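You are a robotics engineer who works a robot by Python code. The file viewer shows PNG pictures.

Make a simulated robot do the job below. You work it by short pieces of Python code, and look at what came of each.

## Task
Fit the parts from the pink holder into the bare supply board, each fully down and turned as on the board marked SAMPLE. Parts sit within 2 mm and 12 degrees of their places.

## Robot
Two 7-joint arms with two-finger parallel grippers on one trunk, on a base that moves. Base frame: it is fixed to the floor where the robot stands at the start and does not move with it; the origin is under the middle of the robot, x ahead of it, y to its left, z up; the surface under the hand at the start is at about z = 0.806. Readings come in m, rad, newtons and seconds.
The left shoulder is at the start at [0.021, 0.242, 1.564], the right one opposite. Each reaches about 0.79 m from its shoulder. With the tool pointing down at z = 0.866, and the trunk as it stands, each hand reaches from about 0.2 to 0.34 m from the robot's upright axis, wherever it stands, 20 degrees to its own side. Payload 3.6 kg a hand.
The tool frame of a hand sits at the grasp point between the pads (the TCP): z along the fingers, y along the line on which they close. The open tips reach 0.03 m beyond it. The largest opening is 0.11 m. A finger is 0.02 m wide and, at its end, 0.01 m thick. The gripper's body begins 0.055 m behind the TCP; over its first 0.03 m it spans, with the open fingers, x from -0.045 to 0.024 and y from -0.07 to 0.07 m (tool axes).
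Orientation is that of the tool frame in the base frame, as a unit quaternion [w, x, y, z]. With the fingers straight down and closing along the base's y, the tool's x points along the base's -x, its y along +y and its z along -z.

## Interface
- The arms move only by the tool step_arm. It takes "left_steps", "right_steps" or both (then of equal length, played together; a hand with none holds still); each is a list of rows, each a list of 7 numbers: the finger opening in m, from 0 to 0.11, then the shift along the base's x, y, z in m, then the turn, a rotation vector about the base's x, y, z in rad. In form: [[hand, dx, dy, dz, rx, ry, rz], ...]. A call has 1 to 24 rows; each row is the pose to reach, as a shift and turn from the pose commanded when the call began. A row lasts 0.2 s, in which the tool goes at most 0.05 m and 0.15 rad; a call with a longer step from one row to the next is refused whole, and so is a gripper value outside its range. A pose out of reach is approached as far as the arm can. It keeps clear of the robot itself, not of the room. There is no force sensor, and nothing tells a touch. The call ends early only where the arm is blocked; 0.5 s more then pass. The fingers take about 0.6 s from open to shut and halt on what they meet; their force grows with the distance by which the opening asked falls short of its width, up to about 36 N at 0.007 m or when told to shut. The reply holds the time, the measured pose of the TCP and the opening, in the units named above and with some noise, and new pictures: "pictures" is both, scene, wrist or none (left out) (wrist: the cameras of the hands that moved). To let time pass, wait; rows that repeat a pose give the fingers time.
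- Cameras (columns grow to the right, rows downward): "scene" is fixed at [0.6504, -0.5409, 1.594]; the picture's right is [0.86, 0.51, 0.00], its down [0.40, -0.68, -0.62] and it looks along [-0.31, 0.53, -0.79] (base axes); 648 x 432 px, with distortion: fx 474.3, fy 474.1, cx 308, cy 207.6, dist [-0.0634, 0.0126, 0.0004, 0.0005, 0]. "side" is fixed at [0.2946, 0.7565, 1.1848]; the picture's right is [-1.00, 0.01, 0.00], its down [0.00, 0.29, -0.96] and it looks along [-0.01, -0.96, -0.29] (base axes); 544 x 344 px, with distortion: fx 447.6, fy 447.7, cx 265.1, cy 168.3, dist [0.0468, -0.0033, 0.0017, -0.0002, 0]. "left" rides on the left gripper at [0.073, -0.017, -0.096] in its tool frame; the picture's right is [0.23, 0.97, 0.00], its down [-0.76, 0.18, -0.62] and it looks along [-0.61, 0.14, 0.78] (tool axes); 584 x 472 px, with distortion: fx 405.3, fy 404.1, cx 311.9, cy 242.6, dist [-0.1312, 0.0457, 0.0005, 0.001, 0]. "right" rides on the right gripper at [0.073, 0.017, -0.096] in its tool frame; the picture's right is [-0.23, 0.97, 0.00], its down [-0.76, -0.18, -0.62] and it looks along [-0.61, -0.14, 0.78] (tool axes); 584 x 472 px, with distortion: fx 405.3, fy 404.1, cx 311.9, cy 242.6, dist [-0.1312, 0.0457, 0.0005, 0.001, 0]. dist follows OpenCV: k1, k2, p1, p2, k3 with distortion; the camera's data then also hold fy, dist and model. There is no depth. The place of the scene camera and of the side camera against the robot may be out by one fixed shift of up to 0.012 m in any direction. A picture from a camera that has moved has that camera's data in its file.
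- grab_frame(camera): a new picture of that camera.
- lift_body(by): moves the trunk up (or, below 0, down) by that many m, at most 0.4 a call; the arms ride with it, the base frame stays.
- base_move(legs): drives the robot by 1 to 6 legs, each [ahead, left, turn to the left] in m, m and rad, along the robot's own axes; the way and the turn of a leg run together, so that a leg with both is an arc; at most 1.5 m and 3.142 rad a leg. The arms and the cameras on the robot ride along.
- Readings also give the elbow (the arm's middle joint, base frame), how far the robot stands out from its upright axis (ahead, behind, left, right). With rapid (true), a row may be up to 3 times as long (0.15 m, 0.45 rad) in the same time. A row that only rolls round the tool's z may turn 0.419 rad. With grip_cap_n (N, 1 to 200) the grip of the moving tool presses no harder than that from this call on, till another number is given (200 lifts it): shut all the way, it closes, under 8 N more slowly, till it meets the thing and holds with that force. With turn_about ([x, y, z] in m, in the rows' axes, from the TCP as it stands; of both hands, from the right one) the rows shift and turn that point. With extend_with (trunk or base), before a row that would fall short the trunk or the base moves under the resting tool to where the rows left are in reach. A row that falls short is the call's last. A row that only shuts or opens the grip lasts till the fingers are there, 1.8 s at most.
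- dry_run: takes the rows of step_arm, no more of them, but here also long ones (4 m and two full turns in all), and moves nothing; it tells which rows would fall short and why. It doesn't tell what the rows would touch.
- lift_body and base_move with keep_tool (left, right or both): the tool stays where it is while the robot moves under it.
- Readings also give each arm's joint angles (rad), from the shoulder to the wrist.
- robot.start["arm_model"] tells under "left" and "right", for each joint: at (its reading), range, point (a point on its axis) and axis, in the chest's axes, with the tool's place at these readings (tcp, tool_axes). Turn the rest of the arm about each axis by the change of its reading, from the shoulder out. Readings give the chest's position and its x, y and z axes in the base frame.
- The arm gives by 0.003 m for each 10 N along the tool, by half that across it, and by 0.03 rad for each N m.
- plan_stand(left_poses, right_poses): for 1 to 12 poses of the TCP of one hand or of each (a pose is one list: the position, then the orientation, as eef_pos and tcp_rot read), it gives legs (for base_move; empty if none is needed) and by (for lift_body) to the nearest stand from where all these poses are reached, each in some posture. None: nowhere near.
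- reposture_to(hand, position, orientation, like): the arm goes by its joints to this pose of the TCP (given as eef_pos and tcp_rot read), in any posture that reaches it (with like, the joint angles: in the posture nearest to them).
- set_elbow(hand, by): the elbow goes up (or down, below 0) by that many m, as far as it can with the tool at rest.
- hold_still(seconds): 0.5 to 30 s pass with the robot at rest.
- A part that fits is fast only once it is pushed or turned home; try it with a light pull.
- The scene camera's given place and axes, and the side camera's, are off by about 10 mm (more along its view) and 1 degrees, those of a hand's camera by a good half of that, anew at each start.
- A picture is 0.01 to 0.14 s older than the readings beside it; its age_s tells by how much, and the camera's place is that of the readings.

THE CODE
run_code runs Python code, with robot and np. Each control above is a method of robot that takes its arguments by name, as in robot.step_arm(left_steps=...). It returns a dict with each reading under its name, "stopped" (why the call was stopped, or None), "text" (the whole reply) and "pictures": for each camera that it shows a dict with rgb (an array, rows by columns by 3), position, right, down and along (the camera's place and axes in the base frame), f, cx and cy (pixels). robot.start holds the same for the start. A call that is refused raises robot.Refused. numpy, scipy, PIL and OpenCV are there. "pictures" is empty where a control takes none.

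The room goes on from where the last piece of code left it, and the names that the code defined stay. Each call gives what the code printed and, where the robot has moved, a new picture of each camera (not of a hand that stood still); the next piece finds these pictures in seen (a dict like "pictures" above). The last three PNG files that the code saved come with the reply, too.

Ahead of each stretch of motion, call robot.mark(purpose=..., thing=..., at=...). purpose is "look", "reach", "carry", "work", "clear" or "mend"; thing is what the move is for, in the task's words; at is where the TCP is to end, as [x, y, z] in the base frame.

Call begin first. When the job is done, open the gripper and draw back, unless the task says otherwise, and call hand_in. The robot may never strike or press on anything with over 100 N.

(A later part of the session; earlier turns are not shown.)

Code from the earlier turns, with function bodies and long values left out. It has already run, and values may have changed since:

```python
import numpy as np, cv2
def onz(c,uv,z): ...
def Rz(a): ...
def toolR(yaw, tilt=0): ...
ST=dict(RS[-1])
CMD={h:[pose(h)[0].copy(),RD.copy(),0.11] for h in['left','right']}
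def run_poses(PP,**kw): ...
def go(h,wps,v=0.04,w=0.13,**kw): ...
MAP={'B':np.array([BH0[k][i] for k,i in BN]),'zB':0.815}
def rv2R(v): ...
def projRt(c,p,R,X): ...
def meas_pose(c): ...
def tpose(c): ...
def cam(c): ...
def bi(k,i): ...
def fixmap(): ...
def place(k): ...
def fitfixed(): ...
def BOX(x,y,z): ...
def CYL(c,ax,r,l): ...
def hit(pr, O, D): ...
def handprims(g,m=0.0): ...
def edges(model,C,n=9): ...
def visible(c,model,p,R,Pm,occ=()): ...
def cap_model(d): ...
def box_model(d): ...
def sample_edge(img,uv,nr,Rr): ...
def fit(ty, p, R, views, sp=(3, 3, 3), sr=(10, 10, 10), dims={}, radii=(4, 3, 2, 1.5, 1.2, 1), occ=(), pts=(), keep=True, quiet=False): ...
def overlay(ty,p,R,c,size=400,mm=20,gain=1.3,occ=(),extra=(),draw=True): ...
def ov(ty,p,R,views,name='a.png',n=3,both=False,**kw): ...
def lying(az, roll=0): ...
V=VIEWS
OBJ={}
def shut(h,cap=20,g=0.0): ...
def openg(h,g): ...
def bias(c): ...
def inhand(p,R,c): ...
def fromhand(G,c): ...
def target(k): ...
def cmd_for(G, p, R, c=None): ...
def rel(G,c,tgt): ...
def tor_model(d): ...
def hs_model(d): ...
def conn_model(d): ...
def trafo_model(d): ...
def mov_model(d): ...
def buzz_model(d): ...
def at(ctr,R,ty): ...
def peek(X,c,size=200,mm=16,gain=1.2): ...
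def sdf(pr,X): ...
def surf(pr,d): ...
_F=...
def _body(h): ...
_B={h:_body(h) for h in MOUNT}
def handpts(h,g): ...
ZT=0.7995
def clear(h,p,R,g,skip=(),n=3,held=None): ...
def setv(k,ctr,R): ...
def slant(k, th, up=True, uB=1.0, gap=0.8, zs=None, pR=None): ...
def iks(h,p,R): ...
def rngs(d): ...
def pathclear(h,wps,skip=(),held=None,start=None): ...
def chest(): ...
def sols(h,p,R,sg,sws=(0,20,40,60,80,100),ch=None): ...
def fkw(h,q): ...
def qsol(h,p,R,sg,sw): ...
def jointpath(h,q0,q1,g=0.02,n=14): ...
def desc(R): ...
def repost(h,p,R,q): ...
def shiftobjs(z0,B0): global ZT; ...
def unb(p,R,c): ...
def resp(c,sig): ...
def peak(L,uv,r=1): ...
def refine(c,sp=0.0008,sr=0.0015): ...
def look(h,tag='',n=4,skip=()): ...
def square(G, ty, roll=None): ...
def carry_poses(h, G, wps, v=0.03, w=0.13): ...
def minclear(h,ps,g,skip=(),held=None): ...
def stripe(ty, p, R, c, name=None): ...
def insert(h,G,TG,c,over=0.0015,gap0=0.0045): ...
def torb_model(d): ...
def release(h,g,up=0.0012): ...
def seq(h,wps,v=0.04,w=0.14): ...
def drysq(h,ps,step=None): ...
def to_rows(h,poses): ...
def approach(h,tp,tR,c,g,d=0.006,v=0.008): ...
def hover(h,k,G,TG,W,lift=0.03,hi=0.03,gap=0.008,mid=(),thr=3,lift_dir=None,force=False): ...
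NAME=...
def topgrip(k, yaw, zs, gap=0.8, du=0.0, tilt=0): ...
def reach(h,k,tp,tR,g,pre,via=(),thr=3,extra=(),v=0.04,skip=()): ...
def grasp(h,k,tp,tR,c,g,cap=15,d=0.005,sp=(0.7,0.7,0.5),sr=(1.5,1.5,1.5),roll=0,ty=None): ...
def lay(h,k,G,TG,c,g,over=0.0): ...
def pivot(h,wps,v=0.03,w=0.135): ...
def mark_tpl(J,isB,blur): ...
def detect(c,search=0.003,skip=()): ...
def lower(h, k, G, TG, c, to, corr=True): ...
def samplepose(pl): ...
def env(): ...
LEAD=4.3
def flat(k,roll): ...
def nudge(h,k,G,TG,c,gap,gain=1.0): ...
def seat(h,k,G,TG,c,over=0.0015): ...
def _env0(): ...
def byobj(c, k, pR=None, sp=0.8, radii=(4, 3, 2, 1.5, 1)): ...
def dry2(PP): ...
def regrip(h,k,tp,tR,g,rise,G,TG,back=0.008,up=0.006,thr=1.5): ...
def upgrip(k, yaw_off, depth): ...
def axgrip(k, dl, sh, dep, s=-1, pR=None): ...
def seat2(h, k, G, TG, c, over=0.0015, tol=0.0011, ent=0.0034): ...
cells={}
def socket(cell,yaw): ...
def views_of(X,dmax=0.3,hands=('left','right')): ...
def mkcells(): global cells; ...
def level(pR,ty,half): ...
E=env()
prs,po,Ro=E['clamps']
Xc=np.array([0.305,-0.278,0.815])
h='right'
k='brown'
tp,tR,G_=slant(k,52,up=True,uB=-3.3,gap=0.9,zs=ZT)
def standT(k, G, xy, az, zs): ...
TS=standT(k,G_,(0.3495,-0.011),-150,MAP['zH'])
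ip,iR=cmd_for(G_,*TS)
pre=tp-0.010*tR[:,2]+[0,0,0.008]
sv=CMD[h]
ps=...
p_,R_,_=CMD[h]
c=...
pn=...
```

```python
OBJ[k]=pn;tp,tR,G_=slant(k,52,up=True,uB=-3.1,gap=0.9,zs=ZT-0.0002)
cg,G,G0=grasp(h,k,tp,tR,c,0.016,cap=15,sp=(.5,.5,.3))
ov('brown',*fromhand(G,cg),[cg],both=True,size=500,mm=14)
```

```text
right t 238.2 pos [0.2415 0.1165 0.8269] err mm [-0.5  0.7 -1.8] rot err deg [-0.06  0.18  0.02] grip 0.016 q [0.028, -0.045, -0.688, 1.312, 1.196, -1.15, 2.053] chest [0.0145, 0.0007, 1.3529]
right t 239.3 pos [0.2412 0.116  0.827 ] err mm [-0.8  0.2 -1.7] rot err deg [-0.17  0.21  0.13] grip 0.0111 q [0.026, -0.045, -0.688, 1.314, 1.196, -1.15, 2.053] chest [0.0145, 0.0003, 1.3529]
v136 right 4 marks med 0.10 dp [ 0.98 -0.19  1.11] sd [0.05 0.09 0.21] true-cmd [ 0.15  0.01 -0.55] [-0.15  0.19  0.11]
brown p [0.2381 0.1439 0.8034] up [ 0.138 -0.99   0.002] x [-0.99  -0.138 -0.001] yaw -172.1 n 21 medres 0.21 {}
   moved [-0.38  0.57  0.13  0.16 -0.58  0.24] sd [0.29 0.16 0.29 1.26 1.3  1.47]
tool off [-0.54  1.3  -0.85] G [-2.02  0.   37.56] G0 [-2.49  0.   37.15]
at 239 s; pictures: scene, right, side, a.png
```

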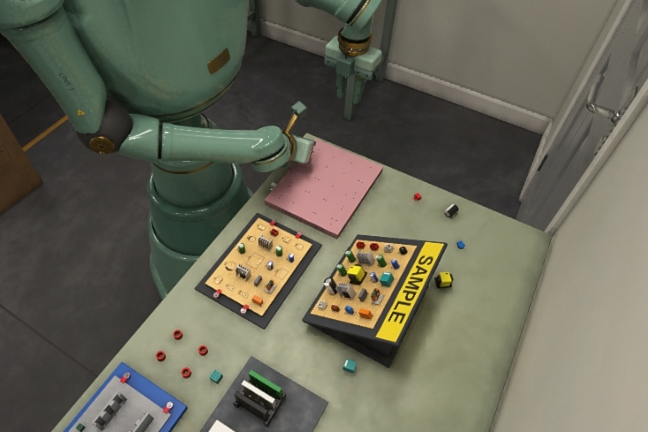

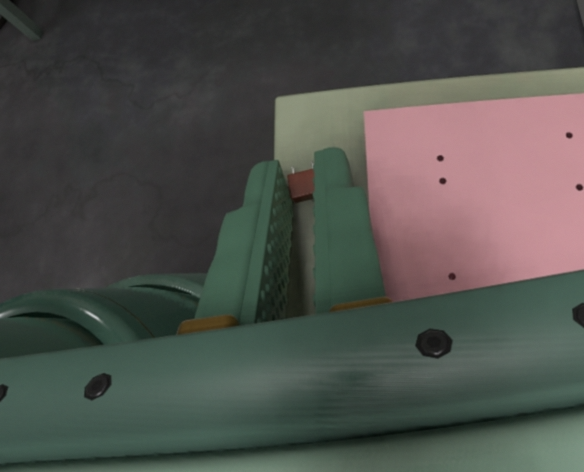

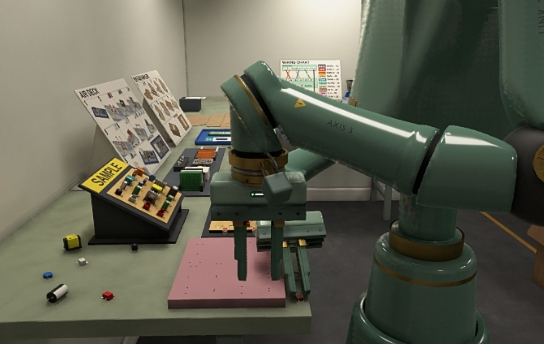

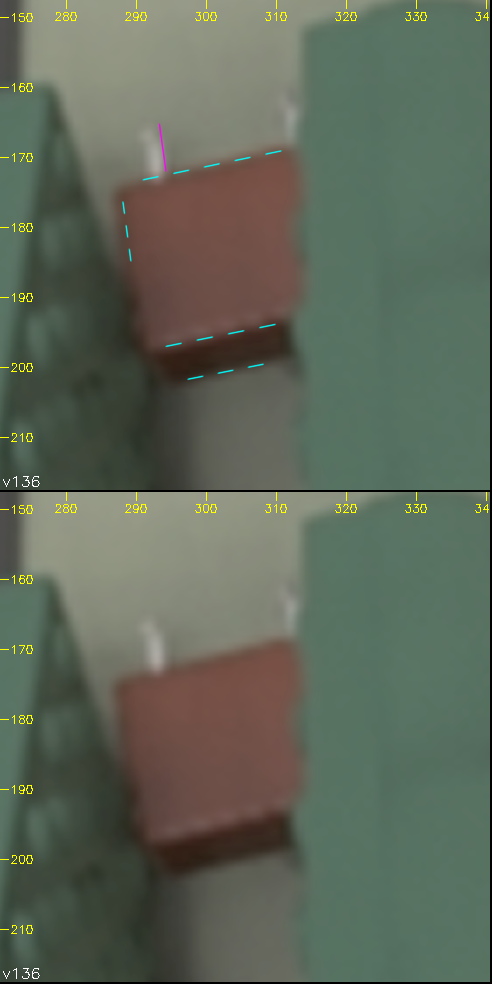

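```python
TS=standT(k,G,(0.3495,-0.011),-150,MAP['zH'])
c=hover(h,k,G,TS,0.0111,lift=0.035,hi=0.018,gap=0.004,thr=1.0)
if c is not None:
    pg=fit('brown',*fromhand(G,c),[c],sp=(.5,.5,.5),sr=(2,2,2),radii=(2,1.5,1));print(np.round(inhand(*pg,c)[0]*1e3,2),np.round(G[0]*1e3,2))
    rel(G,c,TS);ov('brown',*fromhand(G,c),[c],both=True,size=500,mm=14)
```

```text
20 lean az -150 tilt 38 cam az -150 [(6.9, 'f:holder', '20/20'), (8.3, 'part:holder', '20/20'), (21.8, 'f:table', '20/20'), (23.3, 'part:table', '20/20')]
dry: every row is in reach
right t 243.9 pos [ 0.327  -0.0224  0.8525] err mm [-1.1  0.9 -0.1] rot err deg [0.09 0.   0.07] grip 0.011 q [0.358, 0.429, -1.339, 1.747, 0.187, -1.131, 1.265] chest [0.0147, 0.0007, 1.3536]
v137 right 29 marks med 0.11 dp [ 0.9  -0.62  0.7 ] sd [0.04 0.03 0.04] true-cmd [-0.22  0.33  0.59] [ 0.13 -0.01 -0.  ]
brown p [ 0.3495 -0.0107  0.8249] up [-0.019 -0.003  1.   ] x [ 0.504 -0.864  0.007] yaw -59.8 n 21 medres 0.15 {}
   moved [ 0.1  -0.12  0.02  0.96 -0.48  0.26] sd [0.44 0.24 0.21 1.6  1.62 1.93]
[-2.12 -0.19 37.61] [-2.02  0.   37.56]
  part-target mm [-0.21  0.39  4.62] deg [ 0.1 -0.  -0. ]
at 244 s; pictures: scene, right, side, a.png
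```

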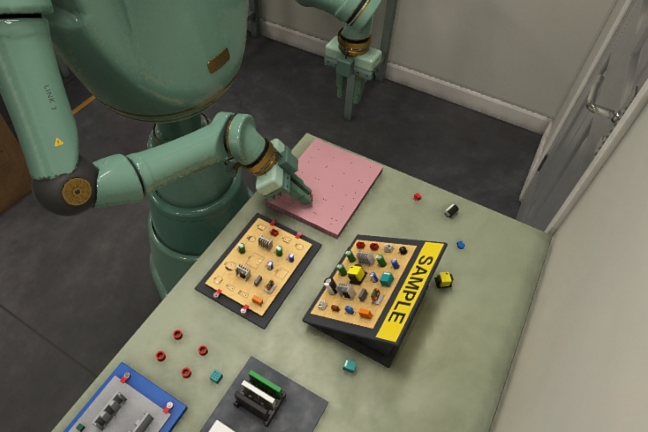

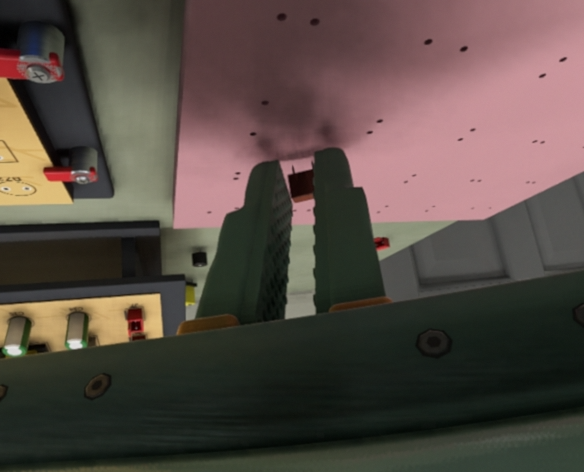

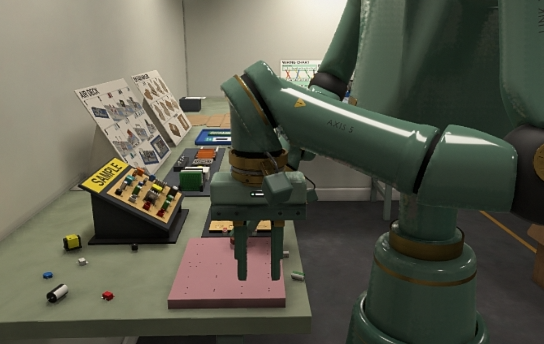

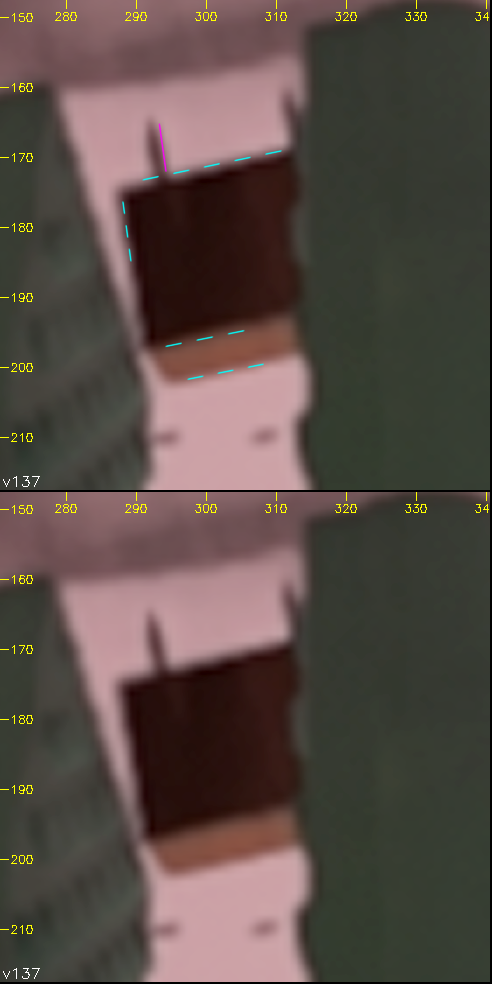

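```python
p1,R1=cmd_for(G,*TS,c);run_poses({h:[(p1+[0,0,z],R1,0.0) for z in (0.0025,0.0007,-0.0005)]})
c1=look(h,k+' stood',skip=(k,));e=rel(G,c1,TS)
ov('brown',*fromhand(G,c1),[c1],both=True,size=500,mm=14)
```

```text
right t 244.7 pos [ 0.3293 -0.0225  0.8488] err mm [1.  1.2 1.3] rot err deg [ 0.25 -0.   -0.04] grip 0.011 q [0.358, 0.424, -1.34, 1.728, 0.175, -1.114, 1.265] chest [0.0147, 0.0008, 1.3536]
v138 right 27 marks med 0.15 dp [-0.6  -0.08  0.2 ] sd [0.05 0.04 0.04] true-cmd [0.36 1.09 1.48] [ 0.3  -0.06 -0.06]
  part-target mm [0.61 0.83 0.45] deg [ 0.2 -0.  -0.1]
at 245 s; pictures: scene, right, side, a.png
```

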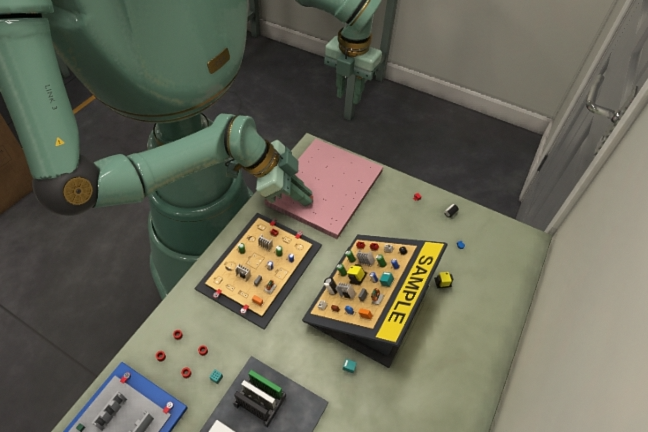

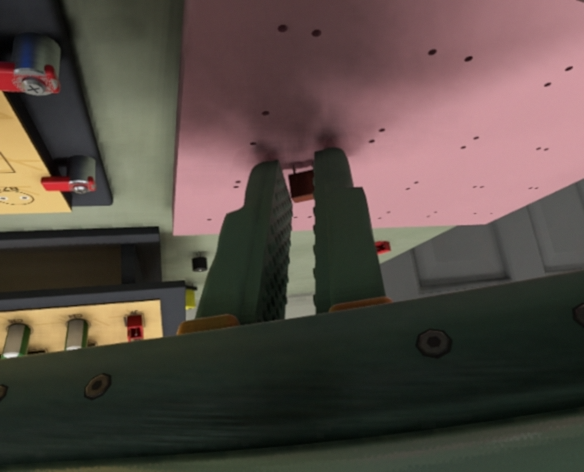

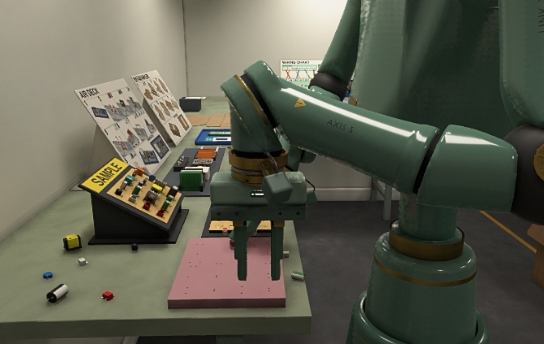

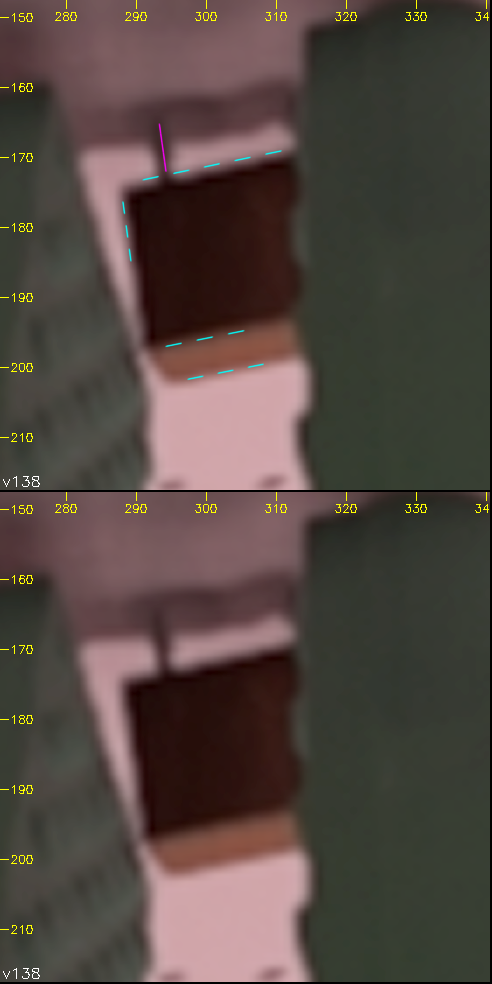

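```python
OBJ[k]=fromhand(G,c1)
release(h,0.0175,up=0.0)
pk,Rk=OBJ[k];yaw_part=np.degrees(np.arctan2(Rk[1,0],Rk[0,0]))
tp,tR,G2=upgrip(k,90,7.3);print(desc(tR));TG=target('F1');ip,iR=cmd_for(G2,*TG);print(desc(iR),clear(h,ip,iR,0.015,(k,),3))
c=regrip(h,k,tp,tR,0.0175,0.003,G2,TG,back=0.002,up=0.001,thr=1.0)
if c is not None:
    pn=fit('brown',*OBJ[k],[c],sp=(1,1,.2),sr=(1,1,3),radii=(3,2,1.5,1));ov('brown',*pn,[c],both=True,size=500,mm=14)
```

```text
right t 245.5 pos [ 0.3285 -0.0227  0.8475] err mm [ 0.2  1.  -0. ] rot err deg [-0.04 -0.31 -0.06] grip 0.0172 q [0.353, 0.422, -1.34, 1.724, 0.166, -1.119, 1.267] chest [0.0149, 0.0009, 1.3535]
lean az -180 tilt 0 cam az -150
lean az 136 tilt 0 cam az -90 [(2.2, 'f:board'), (4.0, 'f:clamps'), (10.3, 'f:carrier')]
[(2.1, 'f:brown', '1/7'), (4.7, 'f:holder', '1/7'), (19.7, 'f:table', '1/7'), (50.2, 'f:clamps', '1/7')]
dry: every row is in reach
right t 247.3 pos [ 0.3504 -0.0094  0.8564] err mm [0.3 0.8 0.5] rot err deg [ 0.17 -0.19  0.19] grip 0.0172 q [0.595, 0.141, -1.216, 1.405, 1.131, -1.81, 1.148] chest [0.0149, -0.0006, 1.3527]
v139 right 21 marks med 0.08 dp [-0.32 -0.37  0.36] sd [0.04 0.04 0.04] true-cmd [-0.04  0.41  0.83] [ 0.14 -0.23  0.2 ]
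brown p [ 0.35   -0.0106  0.8207] up [-0.002 -0.007  1.   ] x [ 0.477 -0.879 -0.005] yaw -61.5 n 81 medres 0.13 {}
   moved [-0.07 -0.48 -0.01  0.18  0.16 -1.47] sd [0.25 0.13 0.2  0.98 0.8  2.09]
at 247 s; pictures: scene, right, side, a.png
```

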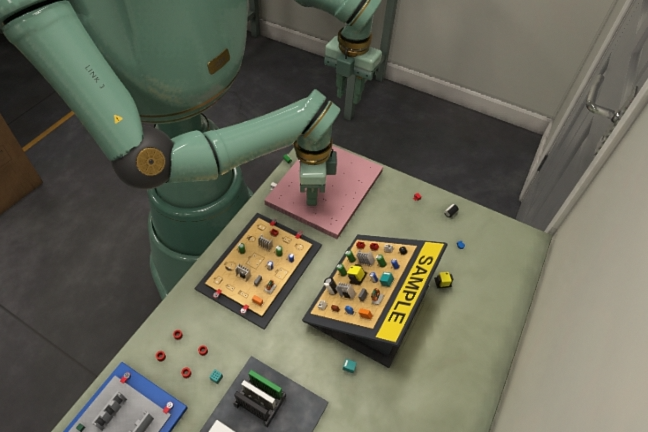

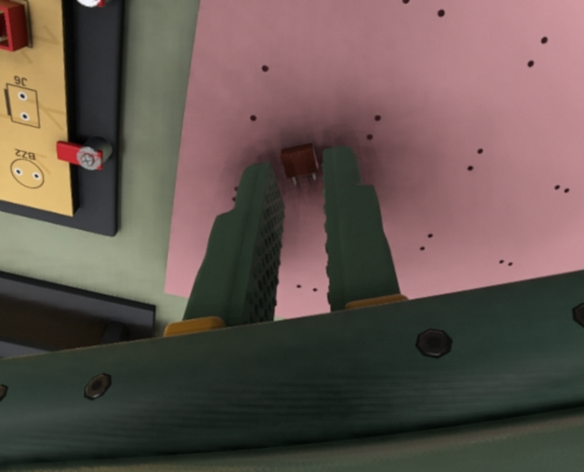

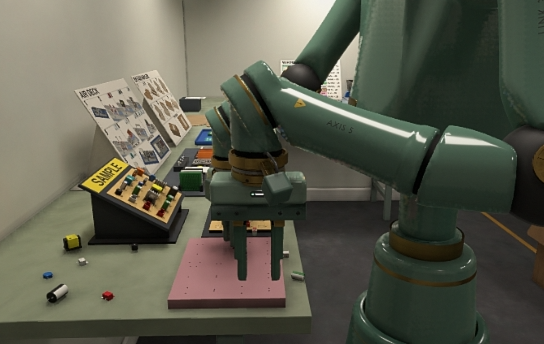

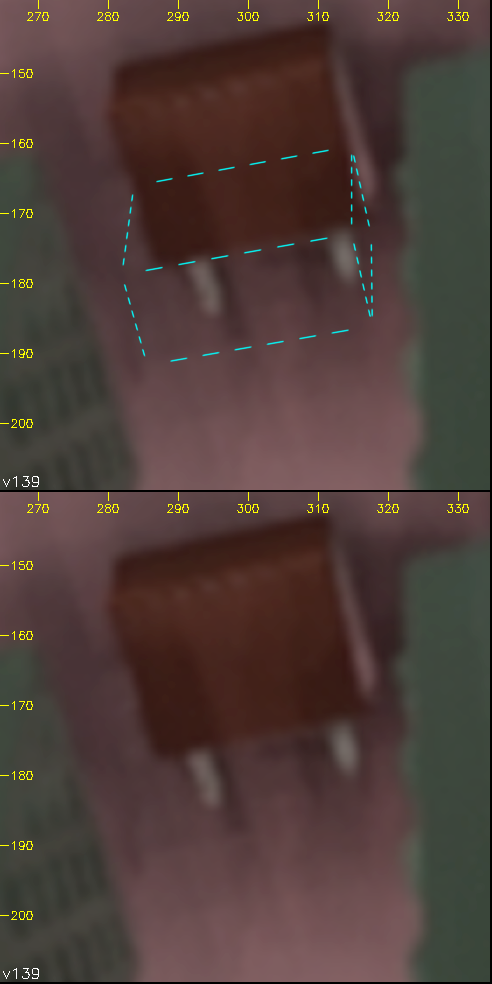

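```python
R_=lying(-150,-90);ctr=onz(cam(c),np.array([298.5,163.]),MAP['zH']+0.0053).ravel();ctr[2]=MAP['zH']+0.00267
pn=fit('brown',*at(ctr,R_,'brown'),[c],sp=(2,2,.1),sr=(.3,6,.3),radii=(4,3,2,1.5,1));ov('brown',*pn,[c],both=True,size=500,mm=14)
OBJ[k]=pn
for cell,A in sorted(cells.items()):
    if len(A)==2: print(cell,np.round((A[0]-A[1])[:2]*1e3,2),end='; ')
print()
for th in (52,55):
  tp,tR,G_=slant(k,th,up=False,uB=-2,gap=0.8,zs=MAP['zH']);print(th,clear(h,tp,tR,0.016,(k,),3),desc(tR),rngs(iks(h,tp,tR)))
  for cell in ((1,1),(1,2),(0,2)):
    for yw in (0,180):
        T_=socket(cell,yw);ip,iR=cmd_for(G_,*T_);print('   ',cell,yw,clear(h,ip+[0,0,0.0028],iR,0.016,(k,),2),desc(iR),rngs(iks(h,ip,iR)))
```

```text
brown p [ 0.3517 -0.0098  0.8186] up [-0.875 -0.484 -0.   ] x [ 0.484 -0.875 -0.   ] yaw -61.1 n 81 medres 0.13 {}
   moved [ 0.08  0.14 -0.    0.01 -1.08 -0.01] sd [0.12 0.08 0.1  0.3  1.16 0.3 ]
(0, 0) [0.01 8.  ]; (0, 1) [ 0.02 12.01]; (0, 2) [7.99 0.01]; (0, 3) [-0.02 14.01]; (0, 4) [-0.01  8.04]; (1, 0) [18.02  0.02]; (1, 1) [7.59 0.01]; (1, 2) [7.61 0.01]; (1, 3) [0.02 5.02]; (1, 4) [-0.01 17.99]; (2, 0) [4.99 0.01]; (2, 1) [5.06 0.04]; (2, 2) [7.5  0.02]; (2, 3) [ 0.02 -5.03]; (2, 4) [-0.07 -5.03]; (3, 0) [  0. -15.]; (3, 1) [ 0.01 -8.02]; (3, 3) [7.52 0.02]; (3, 4) [  0.02 -15.05]; 
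52 [(0.8, 'f:holder'), (15.8, 'f:table'), (30.3, 'b:table')] lean az -151 tilt 52 cam az -151 {1: (0, 110), -1: (-40, 110)}
    (1, 1) 0 [(0.8, 'f:holder'), (15.8, 'f:table')] lean az 90 tilt 38 cam az -90 {1: None, -1: None}
    (1, 1) 180 [(0.8, 'f:holder'), (15.8, 'f:table')] lean az -90 tilt 38 cam az 90 {1: (20, 120), -1: (-20, 120)}
    (1, 2) 0 [(0.8, 'f:holder'), (15.8, 'f:table')] lean az 90 tilt 38 cam az -90 {1: None, -1: None}
    (1, 2) 180 [(0.8, 'f:holder'), (15.8, 'f:table')] lean az -90 tilt 38 cam az 90 {1: (20, 110), -1: (-20, 120)}
    (0, 2) 0 [(0.8, 'f:holder'), (15.8, 'f:table')] lean az 90 tilt 38 cam az -90 {1: None, -1: None}
    (0, 2) 180 [(0.8, 'f:holder'), (15.8, 'f:table')] lean az -90 tilt 38 cam az 90 {1: (20, 100), -1: (-30, 120)}
55 [(0.8, 'f:holder'), (15.8, 'f:table'), (23.3, 'b:table')] lean az -151 tilt 55 cam az -151 {1: (0, 100), -1: (-40, 100)}
    (1, 1) 0 [(0.8, 'f:holder'), (15.8, 'f:table')] lean az 90 tilt 35 cam az -90 {1: None, -1: None}
    (1, 1) 180 [(0.8, 'f:holder'), (15.8, 'f:table')] lean az -90 tilt 35 cam az 90 {1: (30, 120), -1: (-20, 120)}
    (1, 2) 0 [(0.8, 'f:holder'), (15.8, 'f:table')] lean az 90 tilt 35 cam az -90 {1: None, -1: None}
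    (1, 2) 180 [(0.8, 'f:holder'), (15.8, 'f:table')] lean az -90 tilt 35 cam az 90 {1: (30, 120), -1: (-20, 120)}
    (0, 2) 0 [(0.8, 'f:holder'), (15.8, 'f:table')] lean az 90 tilt 35 cam az -90 {1: None, -1: None}
    (0, 2) 180 [(0.8, 'f:holder'), (15.8, 'f:table')] lean az -90 tilt 35 cam az 90 {1: (30, 110), -1: (-20, 120)}
at 247 s; pictures: a.png
```

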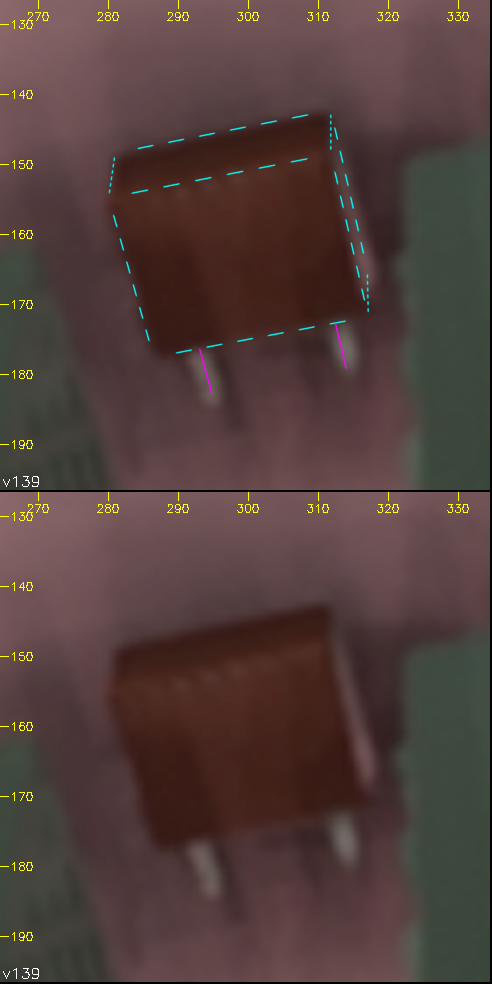

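```python
tp,tR,G_=slant(k,54,up=False,uB=-2,gap=0.8,zs=MAP['zH']);TS=socket((1,1),180)
pre=tp-0.002*tR[:,2]+[0,0,0.003]
ps=pivot(h,[(pre,tR,0.0165)]);print(len(ps),minclear(h,ps,None))
ip,iR=cmd_for(G_,*TS);sv=CMD[h];CMD[h]=[tp,tR,0.0];more=carry_poses(h,G_,[(tp+[0,0,0.012],tR,None),(ip+[0,0,0.015],iR,None),(ip,iR,None)]);CMD[h]=sv
if drysq(h,ps+more):
    robot.mark(purpose='mend',thing=NAME[k]+': tipped over, pick it up again',at=[float(x) for x in tp]);run_poses({h:ps});c=look(h,k+' pre3')
    pn=fit('brown',*OBJ[k],[c,V[139]],sp=(.6,.6,.1),sr=(.3,2,.3),radii=(3,2,1.5,1));ov('brown',*pn,[c],both=True,size=500,mm=14)
```

```text
8 [(2.7, 'f:brown', '8/8'), (5.0, 'f:holder', '8/8'), (19.9, 'f:table', '8/8'), (30.0, 'b:table', '8/8')]
dry: every row is in reach
right t 249.2 pos [ 0.3257 -0.0233  0.8467] err mm [0.1 0.9 0.1] rot err deg [-0.05  0.34  0.08] grip 0.0172 q [0.237, 0.447, -1.326, 1.669, -0.396, -0.869, 1.511] chest [0.0149, -0.0004, 1.353]
v140 right 25 marks med 0.17 dp [-0.55 -0.71  0.08] sd [0.05 0.03 0.03] true-cmd [-0.44  0.14  0.15] [-0.01  0.28  0.12]
brown p [ 0.3516 -0.0096  0.8188] up [-0.866 -0.501  0.   ] x [ 0.501 -0.866 -0.   ] yaw -60.0 n 162 medres 0.17 {}
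   moved [-0.03  0.03  0.16 -0.04  1.12  0.01] sd [0.11 0.06 0.07 0.29 0.65 0.29]
at 249 s; pictures: scene, right, side, a.png
```

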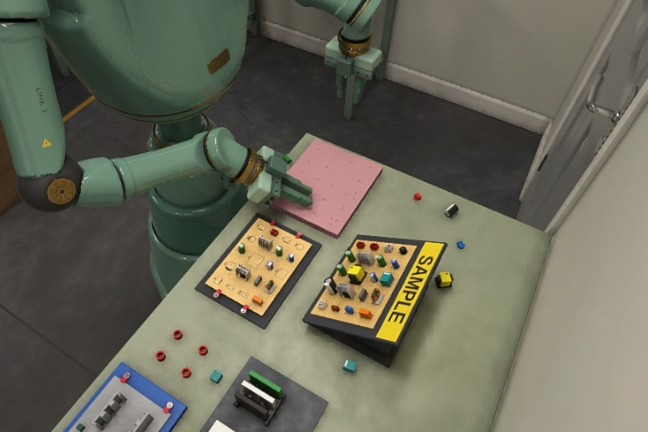

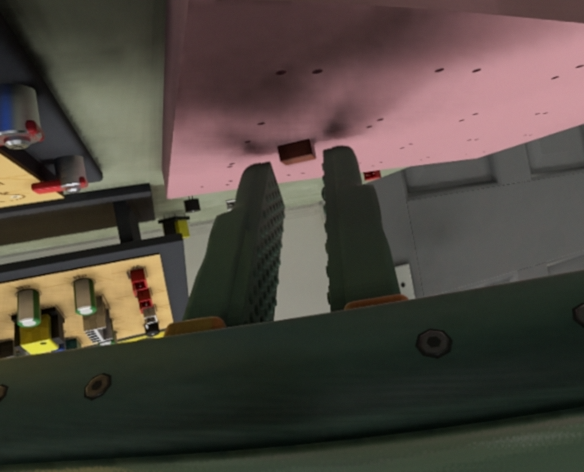

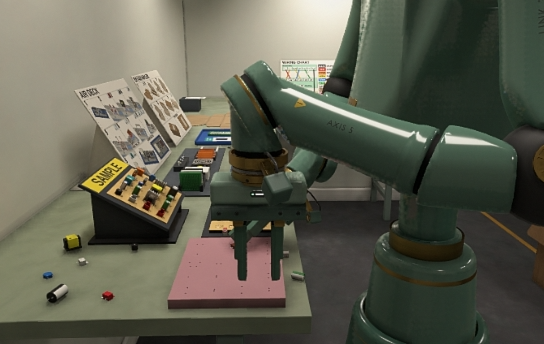

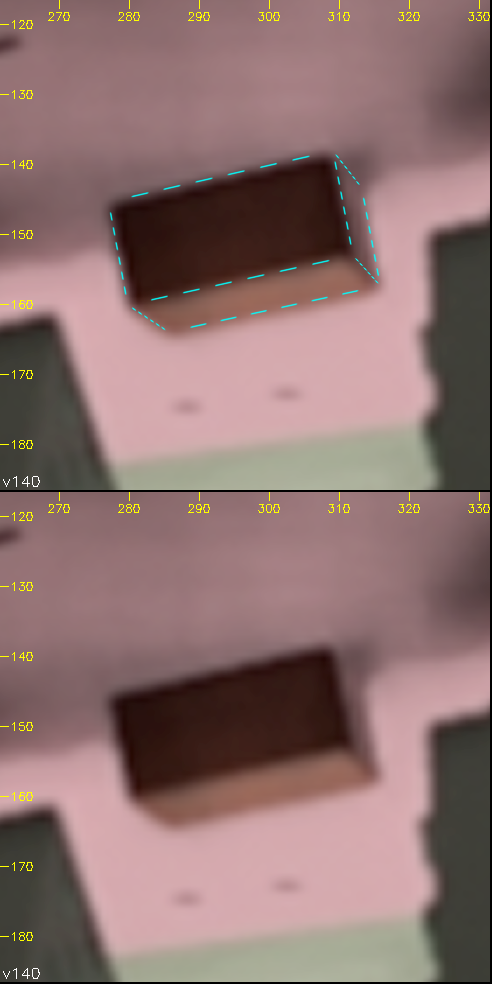

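```python
OBJ[k]=pn;tp,tR,G_=slant(k,54,up=False,uB=-1.8,gap=0.8,zs=MAP['zH'])
a,b_=unb(tp,tR,c);go(h,[(a,b_,0.0165)],v=0.003);shut(h,15);cg=look(h,k+' grip')
G0=square(inhand(*OBJ[k],cg),'brown',0);pg=fit('brown',*fromhand(G0,cg),[cg],sp=(.4,.4,.3),sr=(1,1,1),radii=(3,2,1.5,1));G=square(inhand(*pg,cg),'brown',0)
print('tool off',np.round(tR.T@(tpose(cg)[0]-tp)*1e3,2),'G',np.round(G[0]*1e3,2),'G0',np.round(G0[0]*1e3,2),ST['right_grip_width'])
if ST['right_grip_width']>0.0100:
    c=hover(h,k,G,TS,0.0111,lift=0.012,hi=0.016,gap=0.0066,thr=1.0)
    if c is not None:
        pg=fit('brown',*fromhand(G,c),[c],sp=(.4,.4,.4),sr=(1.5,1.5,1.5),radii=(2,1.5,1));print(np.round(inhand(*pg,c)[0]*1e3,2),np.round(G[0]*1e3,2))
        rel(G,c,TS);ov('brown',*fromhand(G,c),[cg,c][1:],both=True,size=500,mm=14)
```

```text
right t 250.2 pos [ 0.3273 -0.0248  0.8422] err mm [-0.2 -0.8 -0.1] rot err deg [ 0.02 -0.03 -0.18] grip 0.0172 q [0.243, 0.445, -1.332, 1.642, -0.429, -0.836, 1.518] chest [0.0151, -0.0004, 1.353]
right t 250.9 pos [ 0.3269 -0.0249  0.8427] err mm [-0.6 -0.9  0.4] rot err deg [ 0.02 -0.03 -0.18] grip 0.0113 q [0.241, 0.447, -1.33, 1.644, -0.429, -0.836, 1.518] chest [0.0149, -0.0004, 1.353]
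v141 right 22 marks med 0.20 dp [ 0.03  0.31 -0.11] sd [0.07 0.04 0.03] true-cmd [-0.56 -0.62  0.28] [-0.02 -0.09 -0.06]
brown p [ 0.352  -0.0104  0.8189] up [-0.867 -0.498 -0.01 ] x [ 0.498 -0.867  0.007] yaw -60.1 n 29 medres 0.19 {}
   moved [ 0.04 -0.13  0.09  0.62 -0.01  0.2 ] sd [0.37 0.25 0.11 0.83 0.99 0.83]
tool off [ 0.18 -0.6  -0.47] G [ 2.43  0.   37.2 ] G0 [ 2.53  0.   37.31] 0.0113
20 lean az -90 tilt 36 cam az 90 [(5.0, 'f:holder', '20/20'), (6.6, 'part:holder', '20/20'), (20.0, 'f:table', '20/20'), (21.6, 'part:table', '20/20')]
dry: every row is in reach
right t 255.4 pos [ 0.3275 -0.0137  0.8516] err mm [-0.8  0.3  0.5] rot err deg [0.13 0.08 0.28] grip 0.0112 q [0.07, 0.079, -0.468, 1.552, 1.117, -1.522, 2.381] chest [0.015, -0.0002, 1.3532]
v142 right 18 marks med 0.06 dp [ 0.22 -0.01 -0.09] sd [0.05 0.05 0.08] true-cmd [-0.62  0.25  0.44] [0.13 0.01 0.21]
brown p [0.3277 0.0103 0.8231] up [-0.001  0.009  1.   ] x [-1.    -0.01  -0.001] yaw -179.4 n 29 medres 0.43 {}
   moved [0.05 0.01 0.04 0.63 0.09 0.37] sd [0.31 0.14 0.39 1.2  1.48 1.24]
[ 2.42  0.06 37.15] [ 2.43  0.   37.2 ]
  part-target mm [-0.72  0.32  7.1 ] deg [0.1 0.  0.2]
at 255 s; pictures: scene, right, side, a.png
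```

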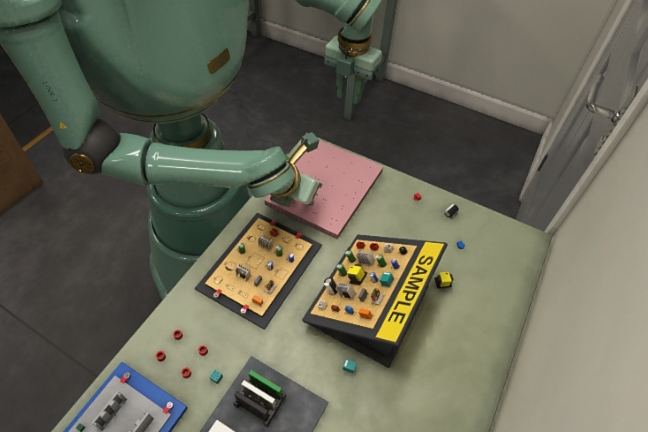

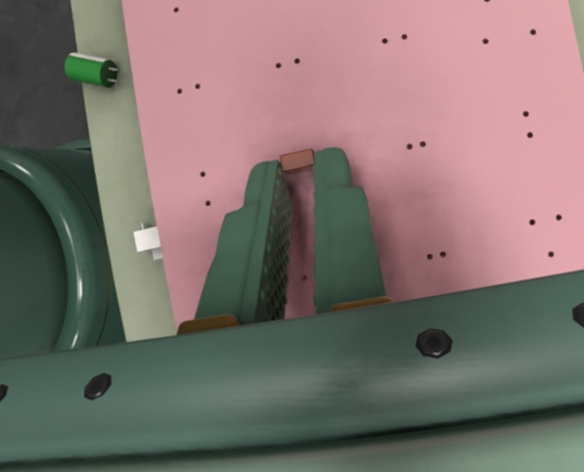

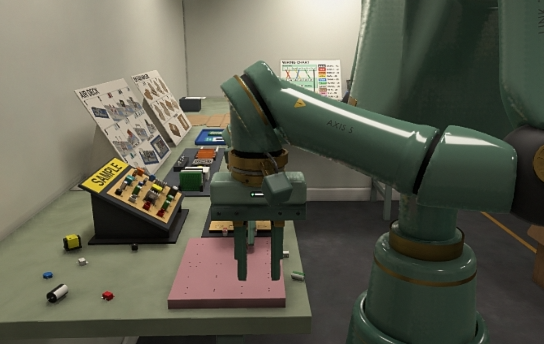

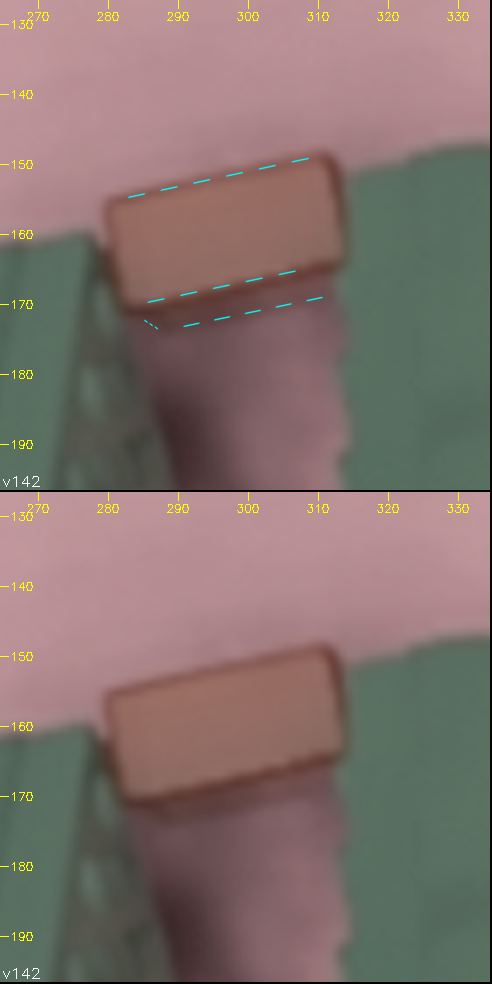

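```python
robot.mark(purpose='carry',thing=NAME[k]+': stand it in a socket to grip it anew',at=[float(x) for x in cmd_for(G,*TS)[0]])
c,ok=seat2(h,k,G,TS,c,over=None);print(ok)
ov('brown',*fromhand(G,c),[c],both=True,size=400,mm=14)
```

```text
part-target mm [-0.72  0.32  7.1 ] deg [0.1 0.  0.2]
right t 256.6 pos [ 0.3287 -0.0133  0.8472] err mm [-0.3  1.   0.6] rot err deg [ 0.03 -0.02  0.33] grip 0.0112 q [0.075, 0.077, -0.468, 1.531, 1.112, -1.506, 2.363] chest [0.0151, -0.0003, 1.3532]
v143 right 18 marks med 0.09 dp [ 0.21 -0.54 -0.34] sd [0.05 0.05 0.07] true-cmd [-0.07  0.41  0.28] [ 0.03 -0.06  0.21]
  part-target mm [0.51 0.14 2.4 ] deg [ 0.  -0.1  0.2]
True
at 257 s; pictures: scene, right, side, a.png
```

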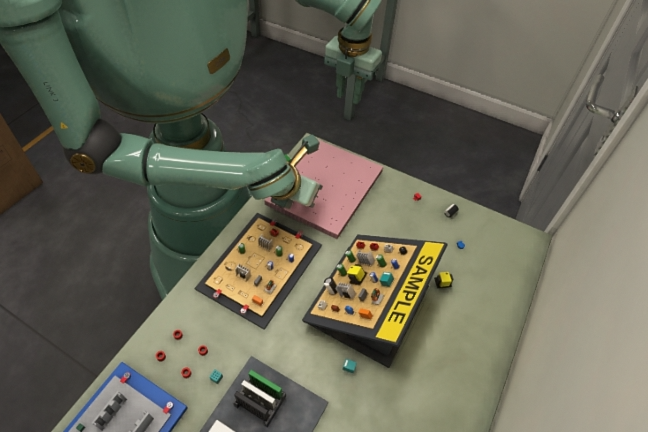

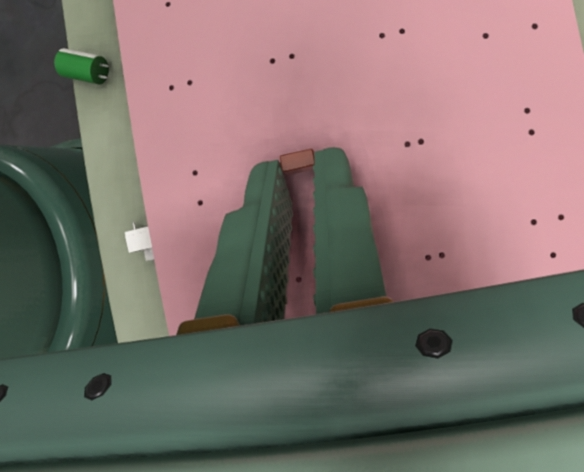

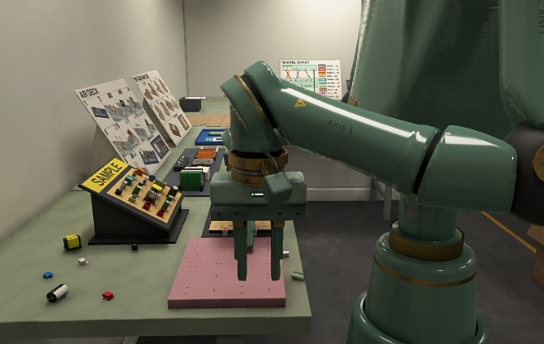

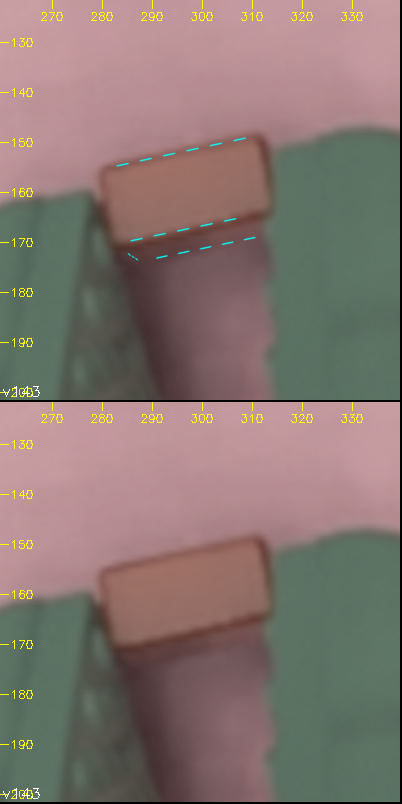

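```python
OBJ[k]=TS;TG=target('F1');TG=(TG[0],Rz(np.pi))
def leangrip(k,az,tilt,camlow,dB,hB,pR=None):
    # grip of an upright part, hand leaning toward az; the finger's lower corner dB mm from the axis and hB mm above the base
    p,R=pR or OBJ[k];l=np.array([np.cos(np.radians(az)),np.sin(np.radians(az)),0]);t=np.radians(tilt);up=np.array([0,0,1.])
    z=-(np.sin(t)*l+np.cos(t)*up);w=np.cos(t)*l-np.sin(t)*up;x=w if camlow else -w;tR=np.c_[x,np.cross(z,x),z]
    tip=p+l*dB*1e-3+up*hB*1e-3-0.01*w;tp=tip-0.03*z;return tp,tR,(tR.T@(p-tp),tR.T@R)
tp,tR,G2=leangrip(k,-90,20,False,5.5,2.8);ip,iR=cmd_for(G2,*TG);print(desc(iR),clear(h,ip,iR,0.015,(k,),3));sols(h,tp,tR,-1,(0,20,40))
release(h,0.0165,up=0.0)
c=regrip(h,k,tp,tR,0.0165,0.002,G2,TG,back=0.001,up=0.001,thr=1.0)
if c is not None:
    pn=fit('brown',*OBJ[k],[c],sp=(.7,.7,.3),sr=(1,1,3),radii=(3,2,1.5,1));ov('brown',*pn,[c],both=True,size=400,mm=14)
```

```text
lean az -90 tilt 20 cam az 90 [(2.8, 'f:board'), (8.0, 'f:clamps'), (10.9, 'f:carrier')]
   sw 0 [ 0.1  -0.06 -0.53  1.53  0.81 -1.73  2.62] m 0.34 elbow [ 0.08 -0.21  1.04]
   sw 20 [ 0.25  0.12 -0.8   1.53  0.96 -1.61  2.8 ] m 0.20 elbow [ 0.12 -0.26  1.05]
   sw 40 [ 0.44  0.26 -1.09  1.53  1.08 -1.43  2.96] m 0.05 elbow [ 0.17 -0.3   1.07]
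right t 257.3 pos [ 0.3289 -0.0132  0.8469] err mm [-0.1  1.1  0.3] rot err deg [ 0.03 -0.02  0.33] grip 0.0162 q [0.075, 0.075, -0.468, 1.529, 1.112, -1.504, 2.361] chest [0.015, -0.0003, 1.3532]
[(2.1, 'f:brown', '2/5'), (2.5, 'f:holder', '1/5'), (17.5, 'f:table', '1/5'), (48.2, 'b:clamps', '1/5')]
dry: every row is in reach
right t 258.6 pos [0.3283 0.003  0.8532] err mm [-0.  -0.3  0.9] rot err deg [ 0.12  0.27 -0.12] grip 0.0162 q [0.131, -0.017, -0.583, 1.541, 0.86, -1.724, 2.676] chest [0.0151, -0.0003, 1.3532]
v144 right 18 marks med 0.09 dp [ 0.31  0.99 -0.4 ] sd [0.05 0.05 0.06] true-cmd [0.27 0.68 0.51] [ 0.13  0.26 -0.16]
brown p [0.3291 0.0102 0.8159] up [ 0.003 -0.015  1.   ] x [-1.     0.013  0.004] yaw 179.2 n 44 medres 0.29 {}
   moved [ 0.79  0.12 -0.02 -0.86 -0.2  -0.77] sd [0.15 0.12 0.3  0.83 0.97 1.7 ]
at 259 s; pictures: scene, right, side, a.png
```

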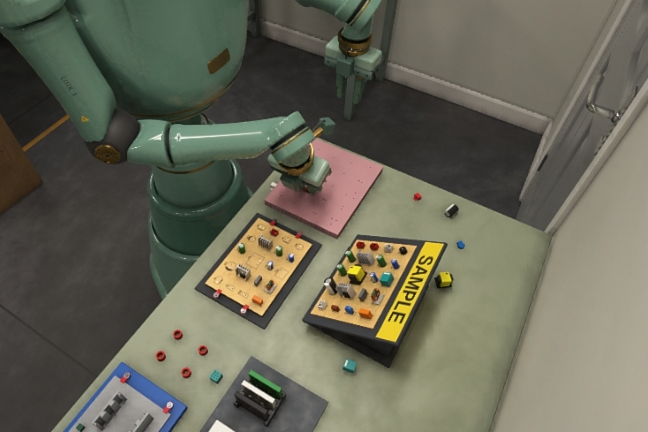

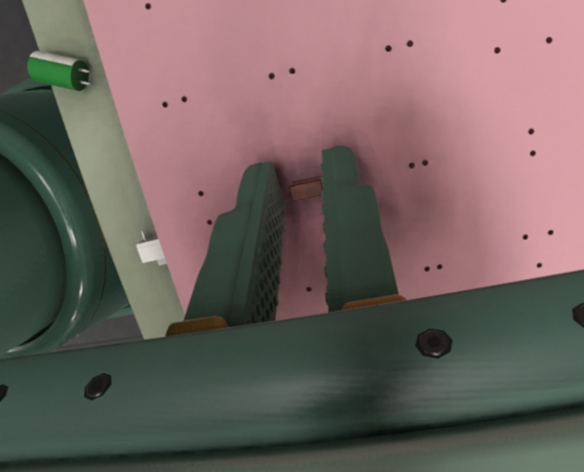

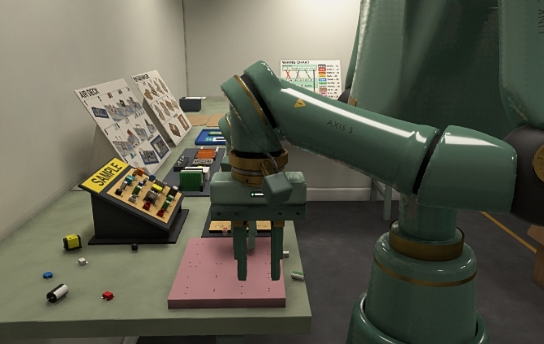

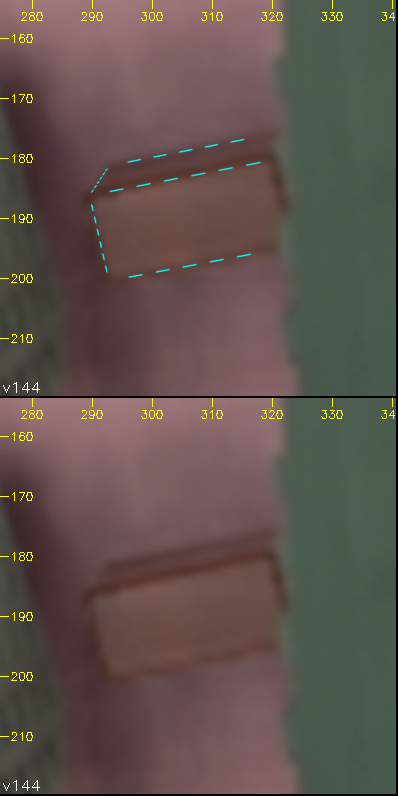

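```python
OBJ[k]=(np.r_[pn[0][:2],MAP['zH']],TS[1]);tp,tR,G2=leangrip(k,-90,20,False,5.5,2.8)
a,b_=unb(tp,tR,c);go(h,[(a,b_,0.0165)],v=0.003);shut(h,20);cg=look(h,k+' grip')
G0=square(inhand(*OBJ[k],cg),'brown',0);pg=fit('brown',*fromhand(G0,cg),[cg],sp=(.4,.4,.1),sr=(.5,.5,1),radii=(3,2,1.5,1));G=square(inhand(*pg,cg),'brown',0)
print('tool off',np.round(tR.T@(tpose(cg)[0]-tp)*1e3,2),'G',np.round(G[0]*1e3,2),'G0',np.round(G0[0]*1e3,2),ST['right_grip_width'])
if ST['right_grip_width']>0.0100:
    c=hover(h,k,G,TG,0.0113,lift=0.032,hi=0.036,gap=0.0065,thr=2.5,mid=[(cmd_for(G,*TG)[0]+[0,0.035,0.04],cmd_for(G,*TG)[1],None)])
    if c is not None:
        pg=fit('brown',*fromhand(G,c),[c],sp=(.4,.4,.2),sr=(1,1,1),radii=(2,1.5,1));print(np.round(inhand(*pg,c)[0]*1e3,2),np.round(G[0]*1e3,2))
        rel(G,c,TG);ov('brown',*fromhand(G,c),[c],both=True,size=400,mm=14)
```

```text
right t 259.3 pos [0.3278 0.0031 0.8499] err mm [-1.  -0.1  0.1] rot err deg [-0.08  0.36 -0.22] grip 0.0162 q [0.131, -0.017, -0.588, 1.532, 0.846, -1.712, 2.67] chest [0.0151, -0.0003, 1.3532]
right t 260.7 pos [0.3277 0.0029 0.8504] err mm [-1.1 -0.3  0.6] rot err deg [-0.   -0.1   0.02] grip 0.011 q [0.129, -0.016, -0.588, 1.538, 0.848, -1.712, 2.663] chest [0.0151, -0.0003, 1.3532]
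v145 right 18 marks med 0.08 dp [ 0.82  0.56 -0.01] sd [0.05 0.05 0.06] true-cmd [-0.33  0.29  0.56] [ 0.   -0.03 -0.01]
brown p [0.3286 0.01   0.8159] up [-0.005 -0.001  1.   ] x [-1.    -0.002 -0.005] yaw -179.9 n 22 medres 0.21 {}
   moved [-0.12 -0.18  0.   -0.03 -0.01 -0.04] sd [0.31 0.12 0.1  0.48 0.5  0.95]
tool off [-0.35 -0.6  -0.18] G [-5.54  0.   34.64] G0 [-5.37  0.   34.7 ] 0.011
11 lean az -90 tilt 20 cam az 90 [(6.5, 'part:board', '11/11'), (9.3, 'f:board', '11/11'), (10.6, 'f:clamps', '11/11'), (12.3, 'part:clamps', '11/11')]
dry: every row is in reach
right t 263.4 pos [ 0.3245 -0.2661  0.8554] err mm [ 0.9 -0.5  0.8] rot err deg [ 0.02 -0.04  0.24] grip 0.011 q [-0.047, 0.424, -0.126, 1.702, 1.316, -1.81, 2.288] chest [0.0145, -0.0005, 1.3521]
v146 right 6 marks med 0.14 dp [-0.43  0.27 -0.11] sd [0.08 0.07 0.16] true-cmd [ 0.46 -0.24  0.74] [ 0.03 -0.04  0.11]
brown p [ 0.324  -0.2593  0.8208] up [-0.     0.003  1.   ] x [-1.    -0.002 -0.   ] yaw -179.9 n 22 medres 0.09 {}
   moved [-0.1  -0.01  0.01  0.18 -0.04 -0.01] sd [0.3  0.09 0.2  0.74 0.99 0.92]
[-5.55 -0.1  34.63] [-5.54  0.   34.64]
  part-target mm [ 0.48 -0.22  7.24] deg [ 0.  -0.   0.1]
at 263 s; pictures: scene, right, side, a.png
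```

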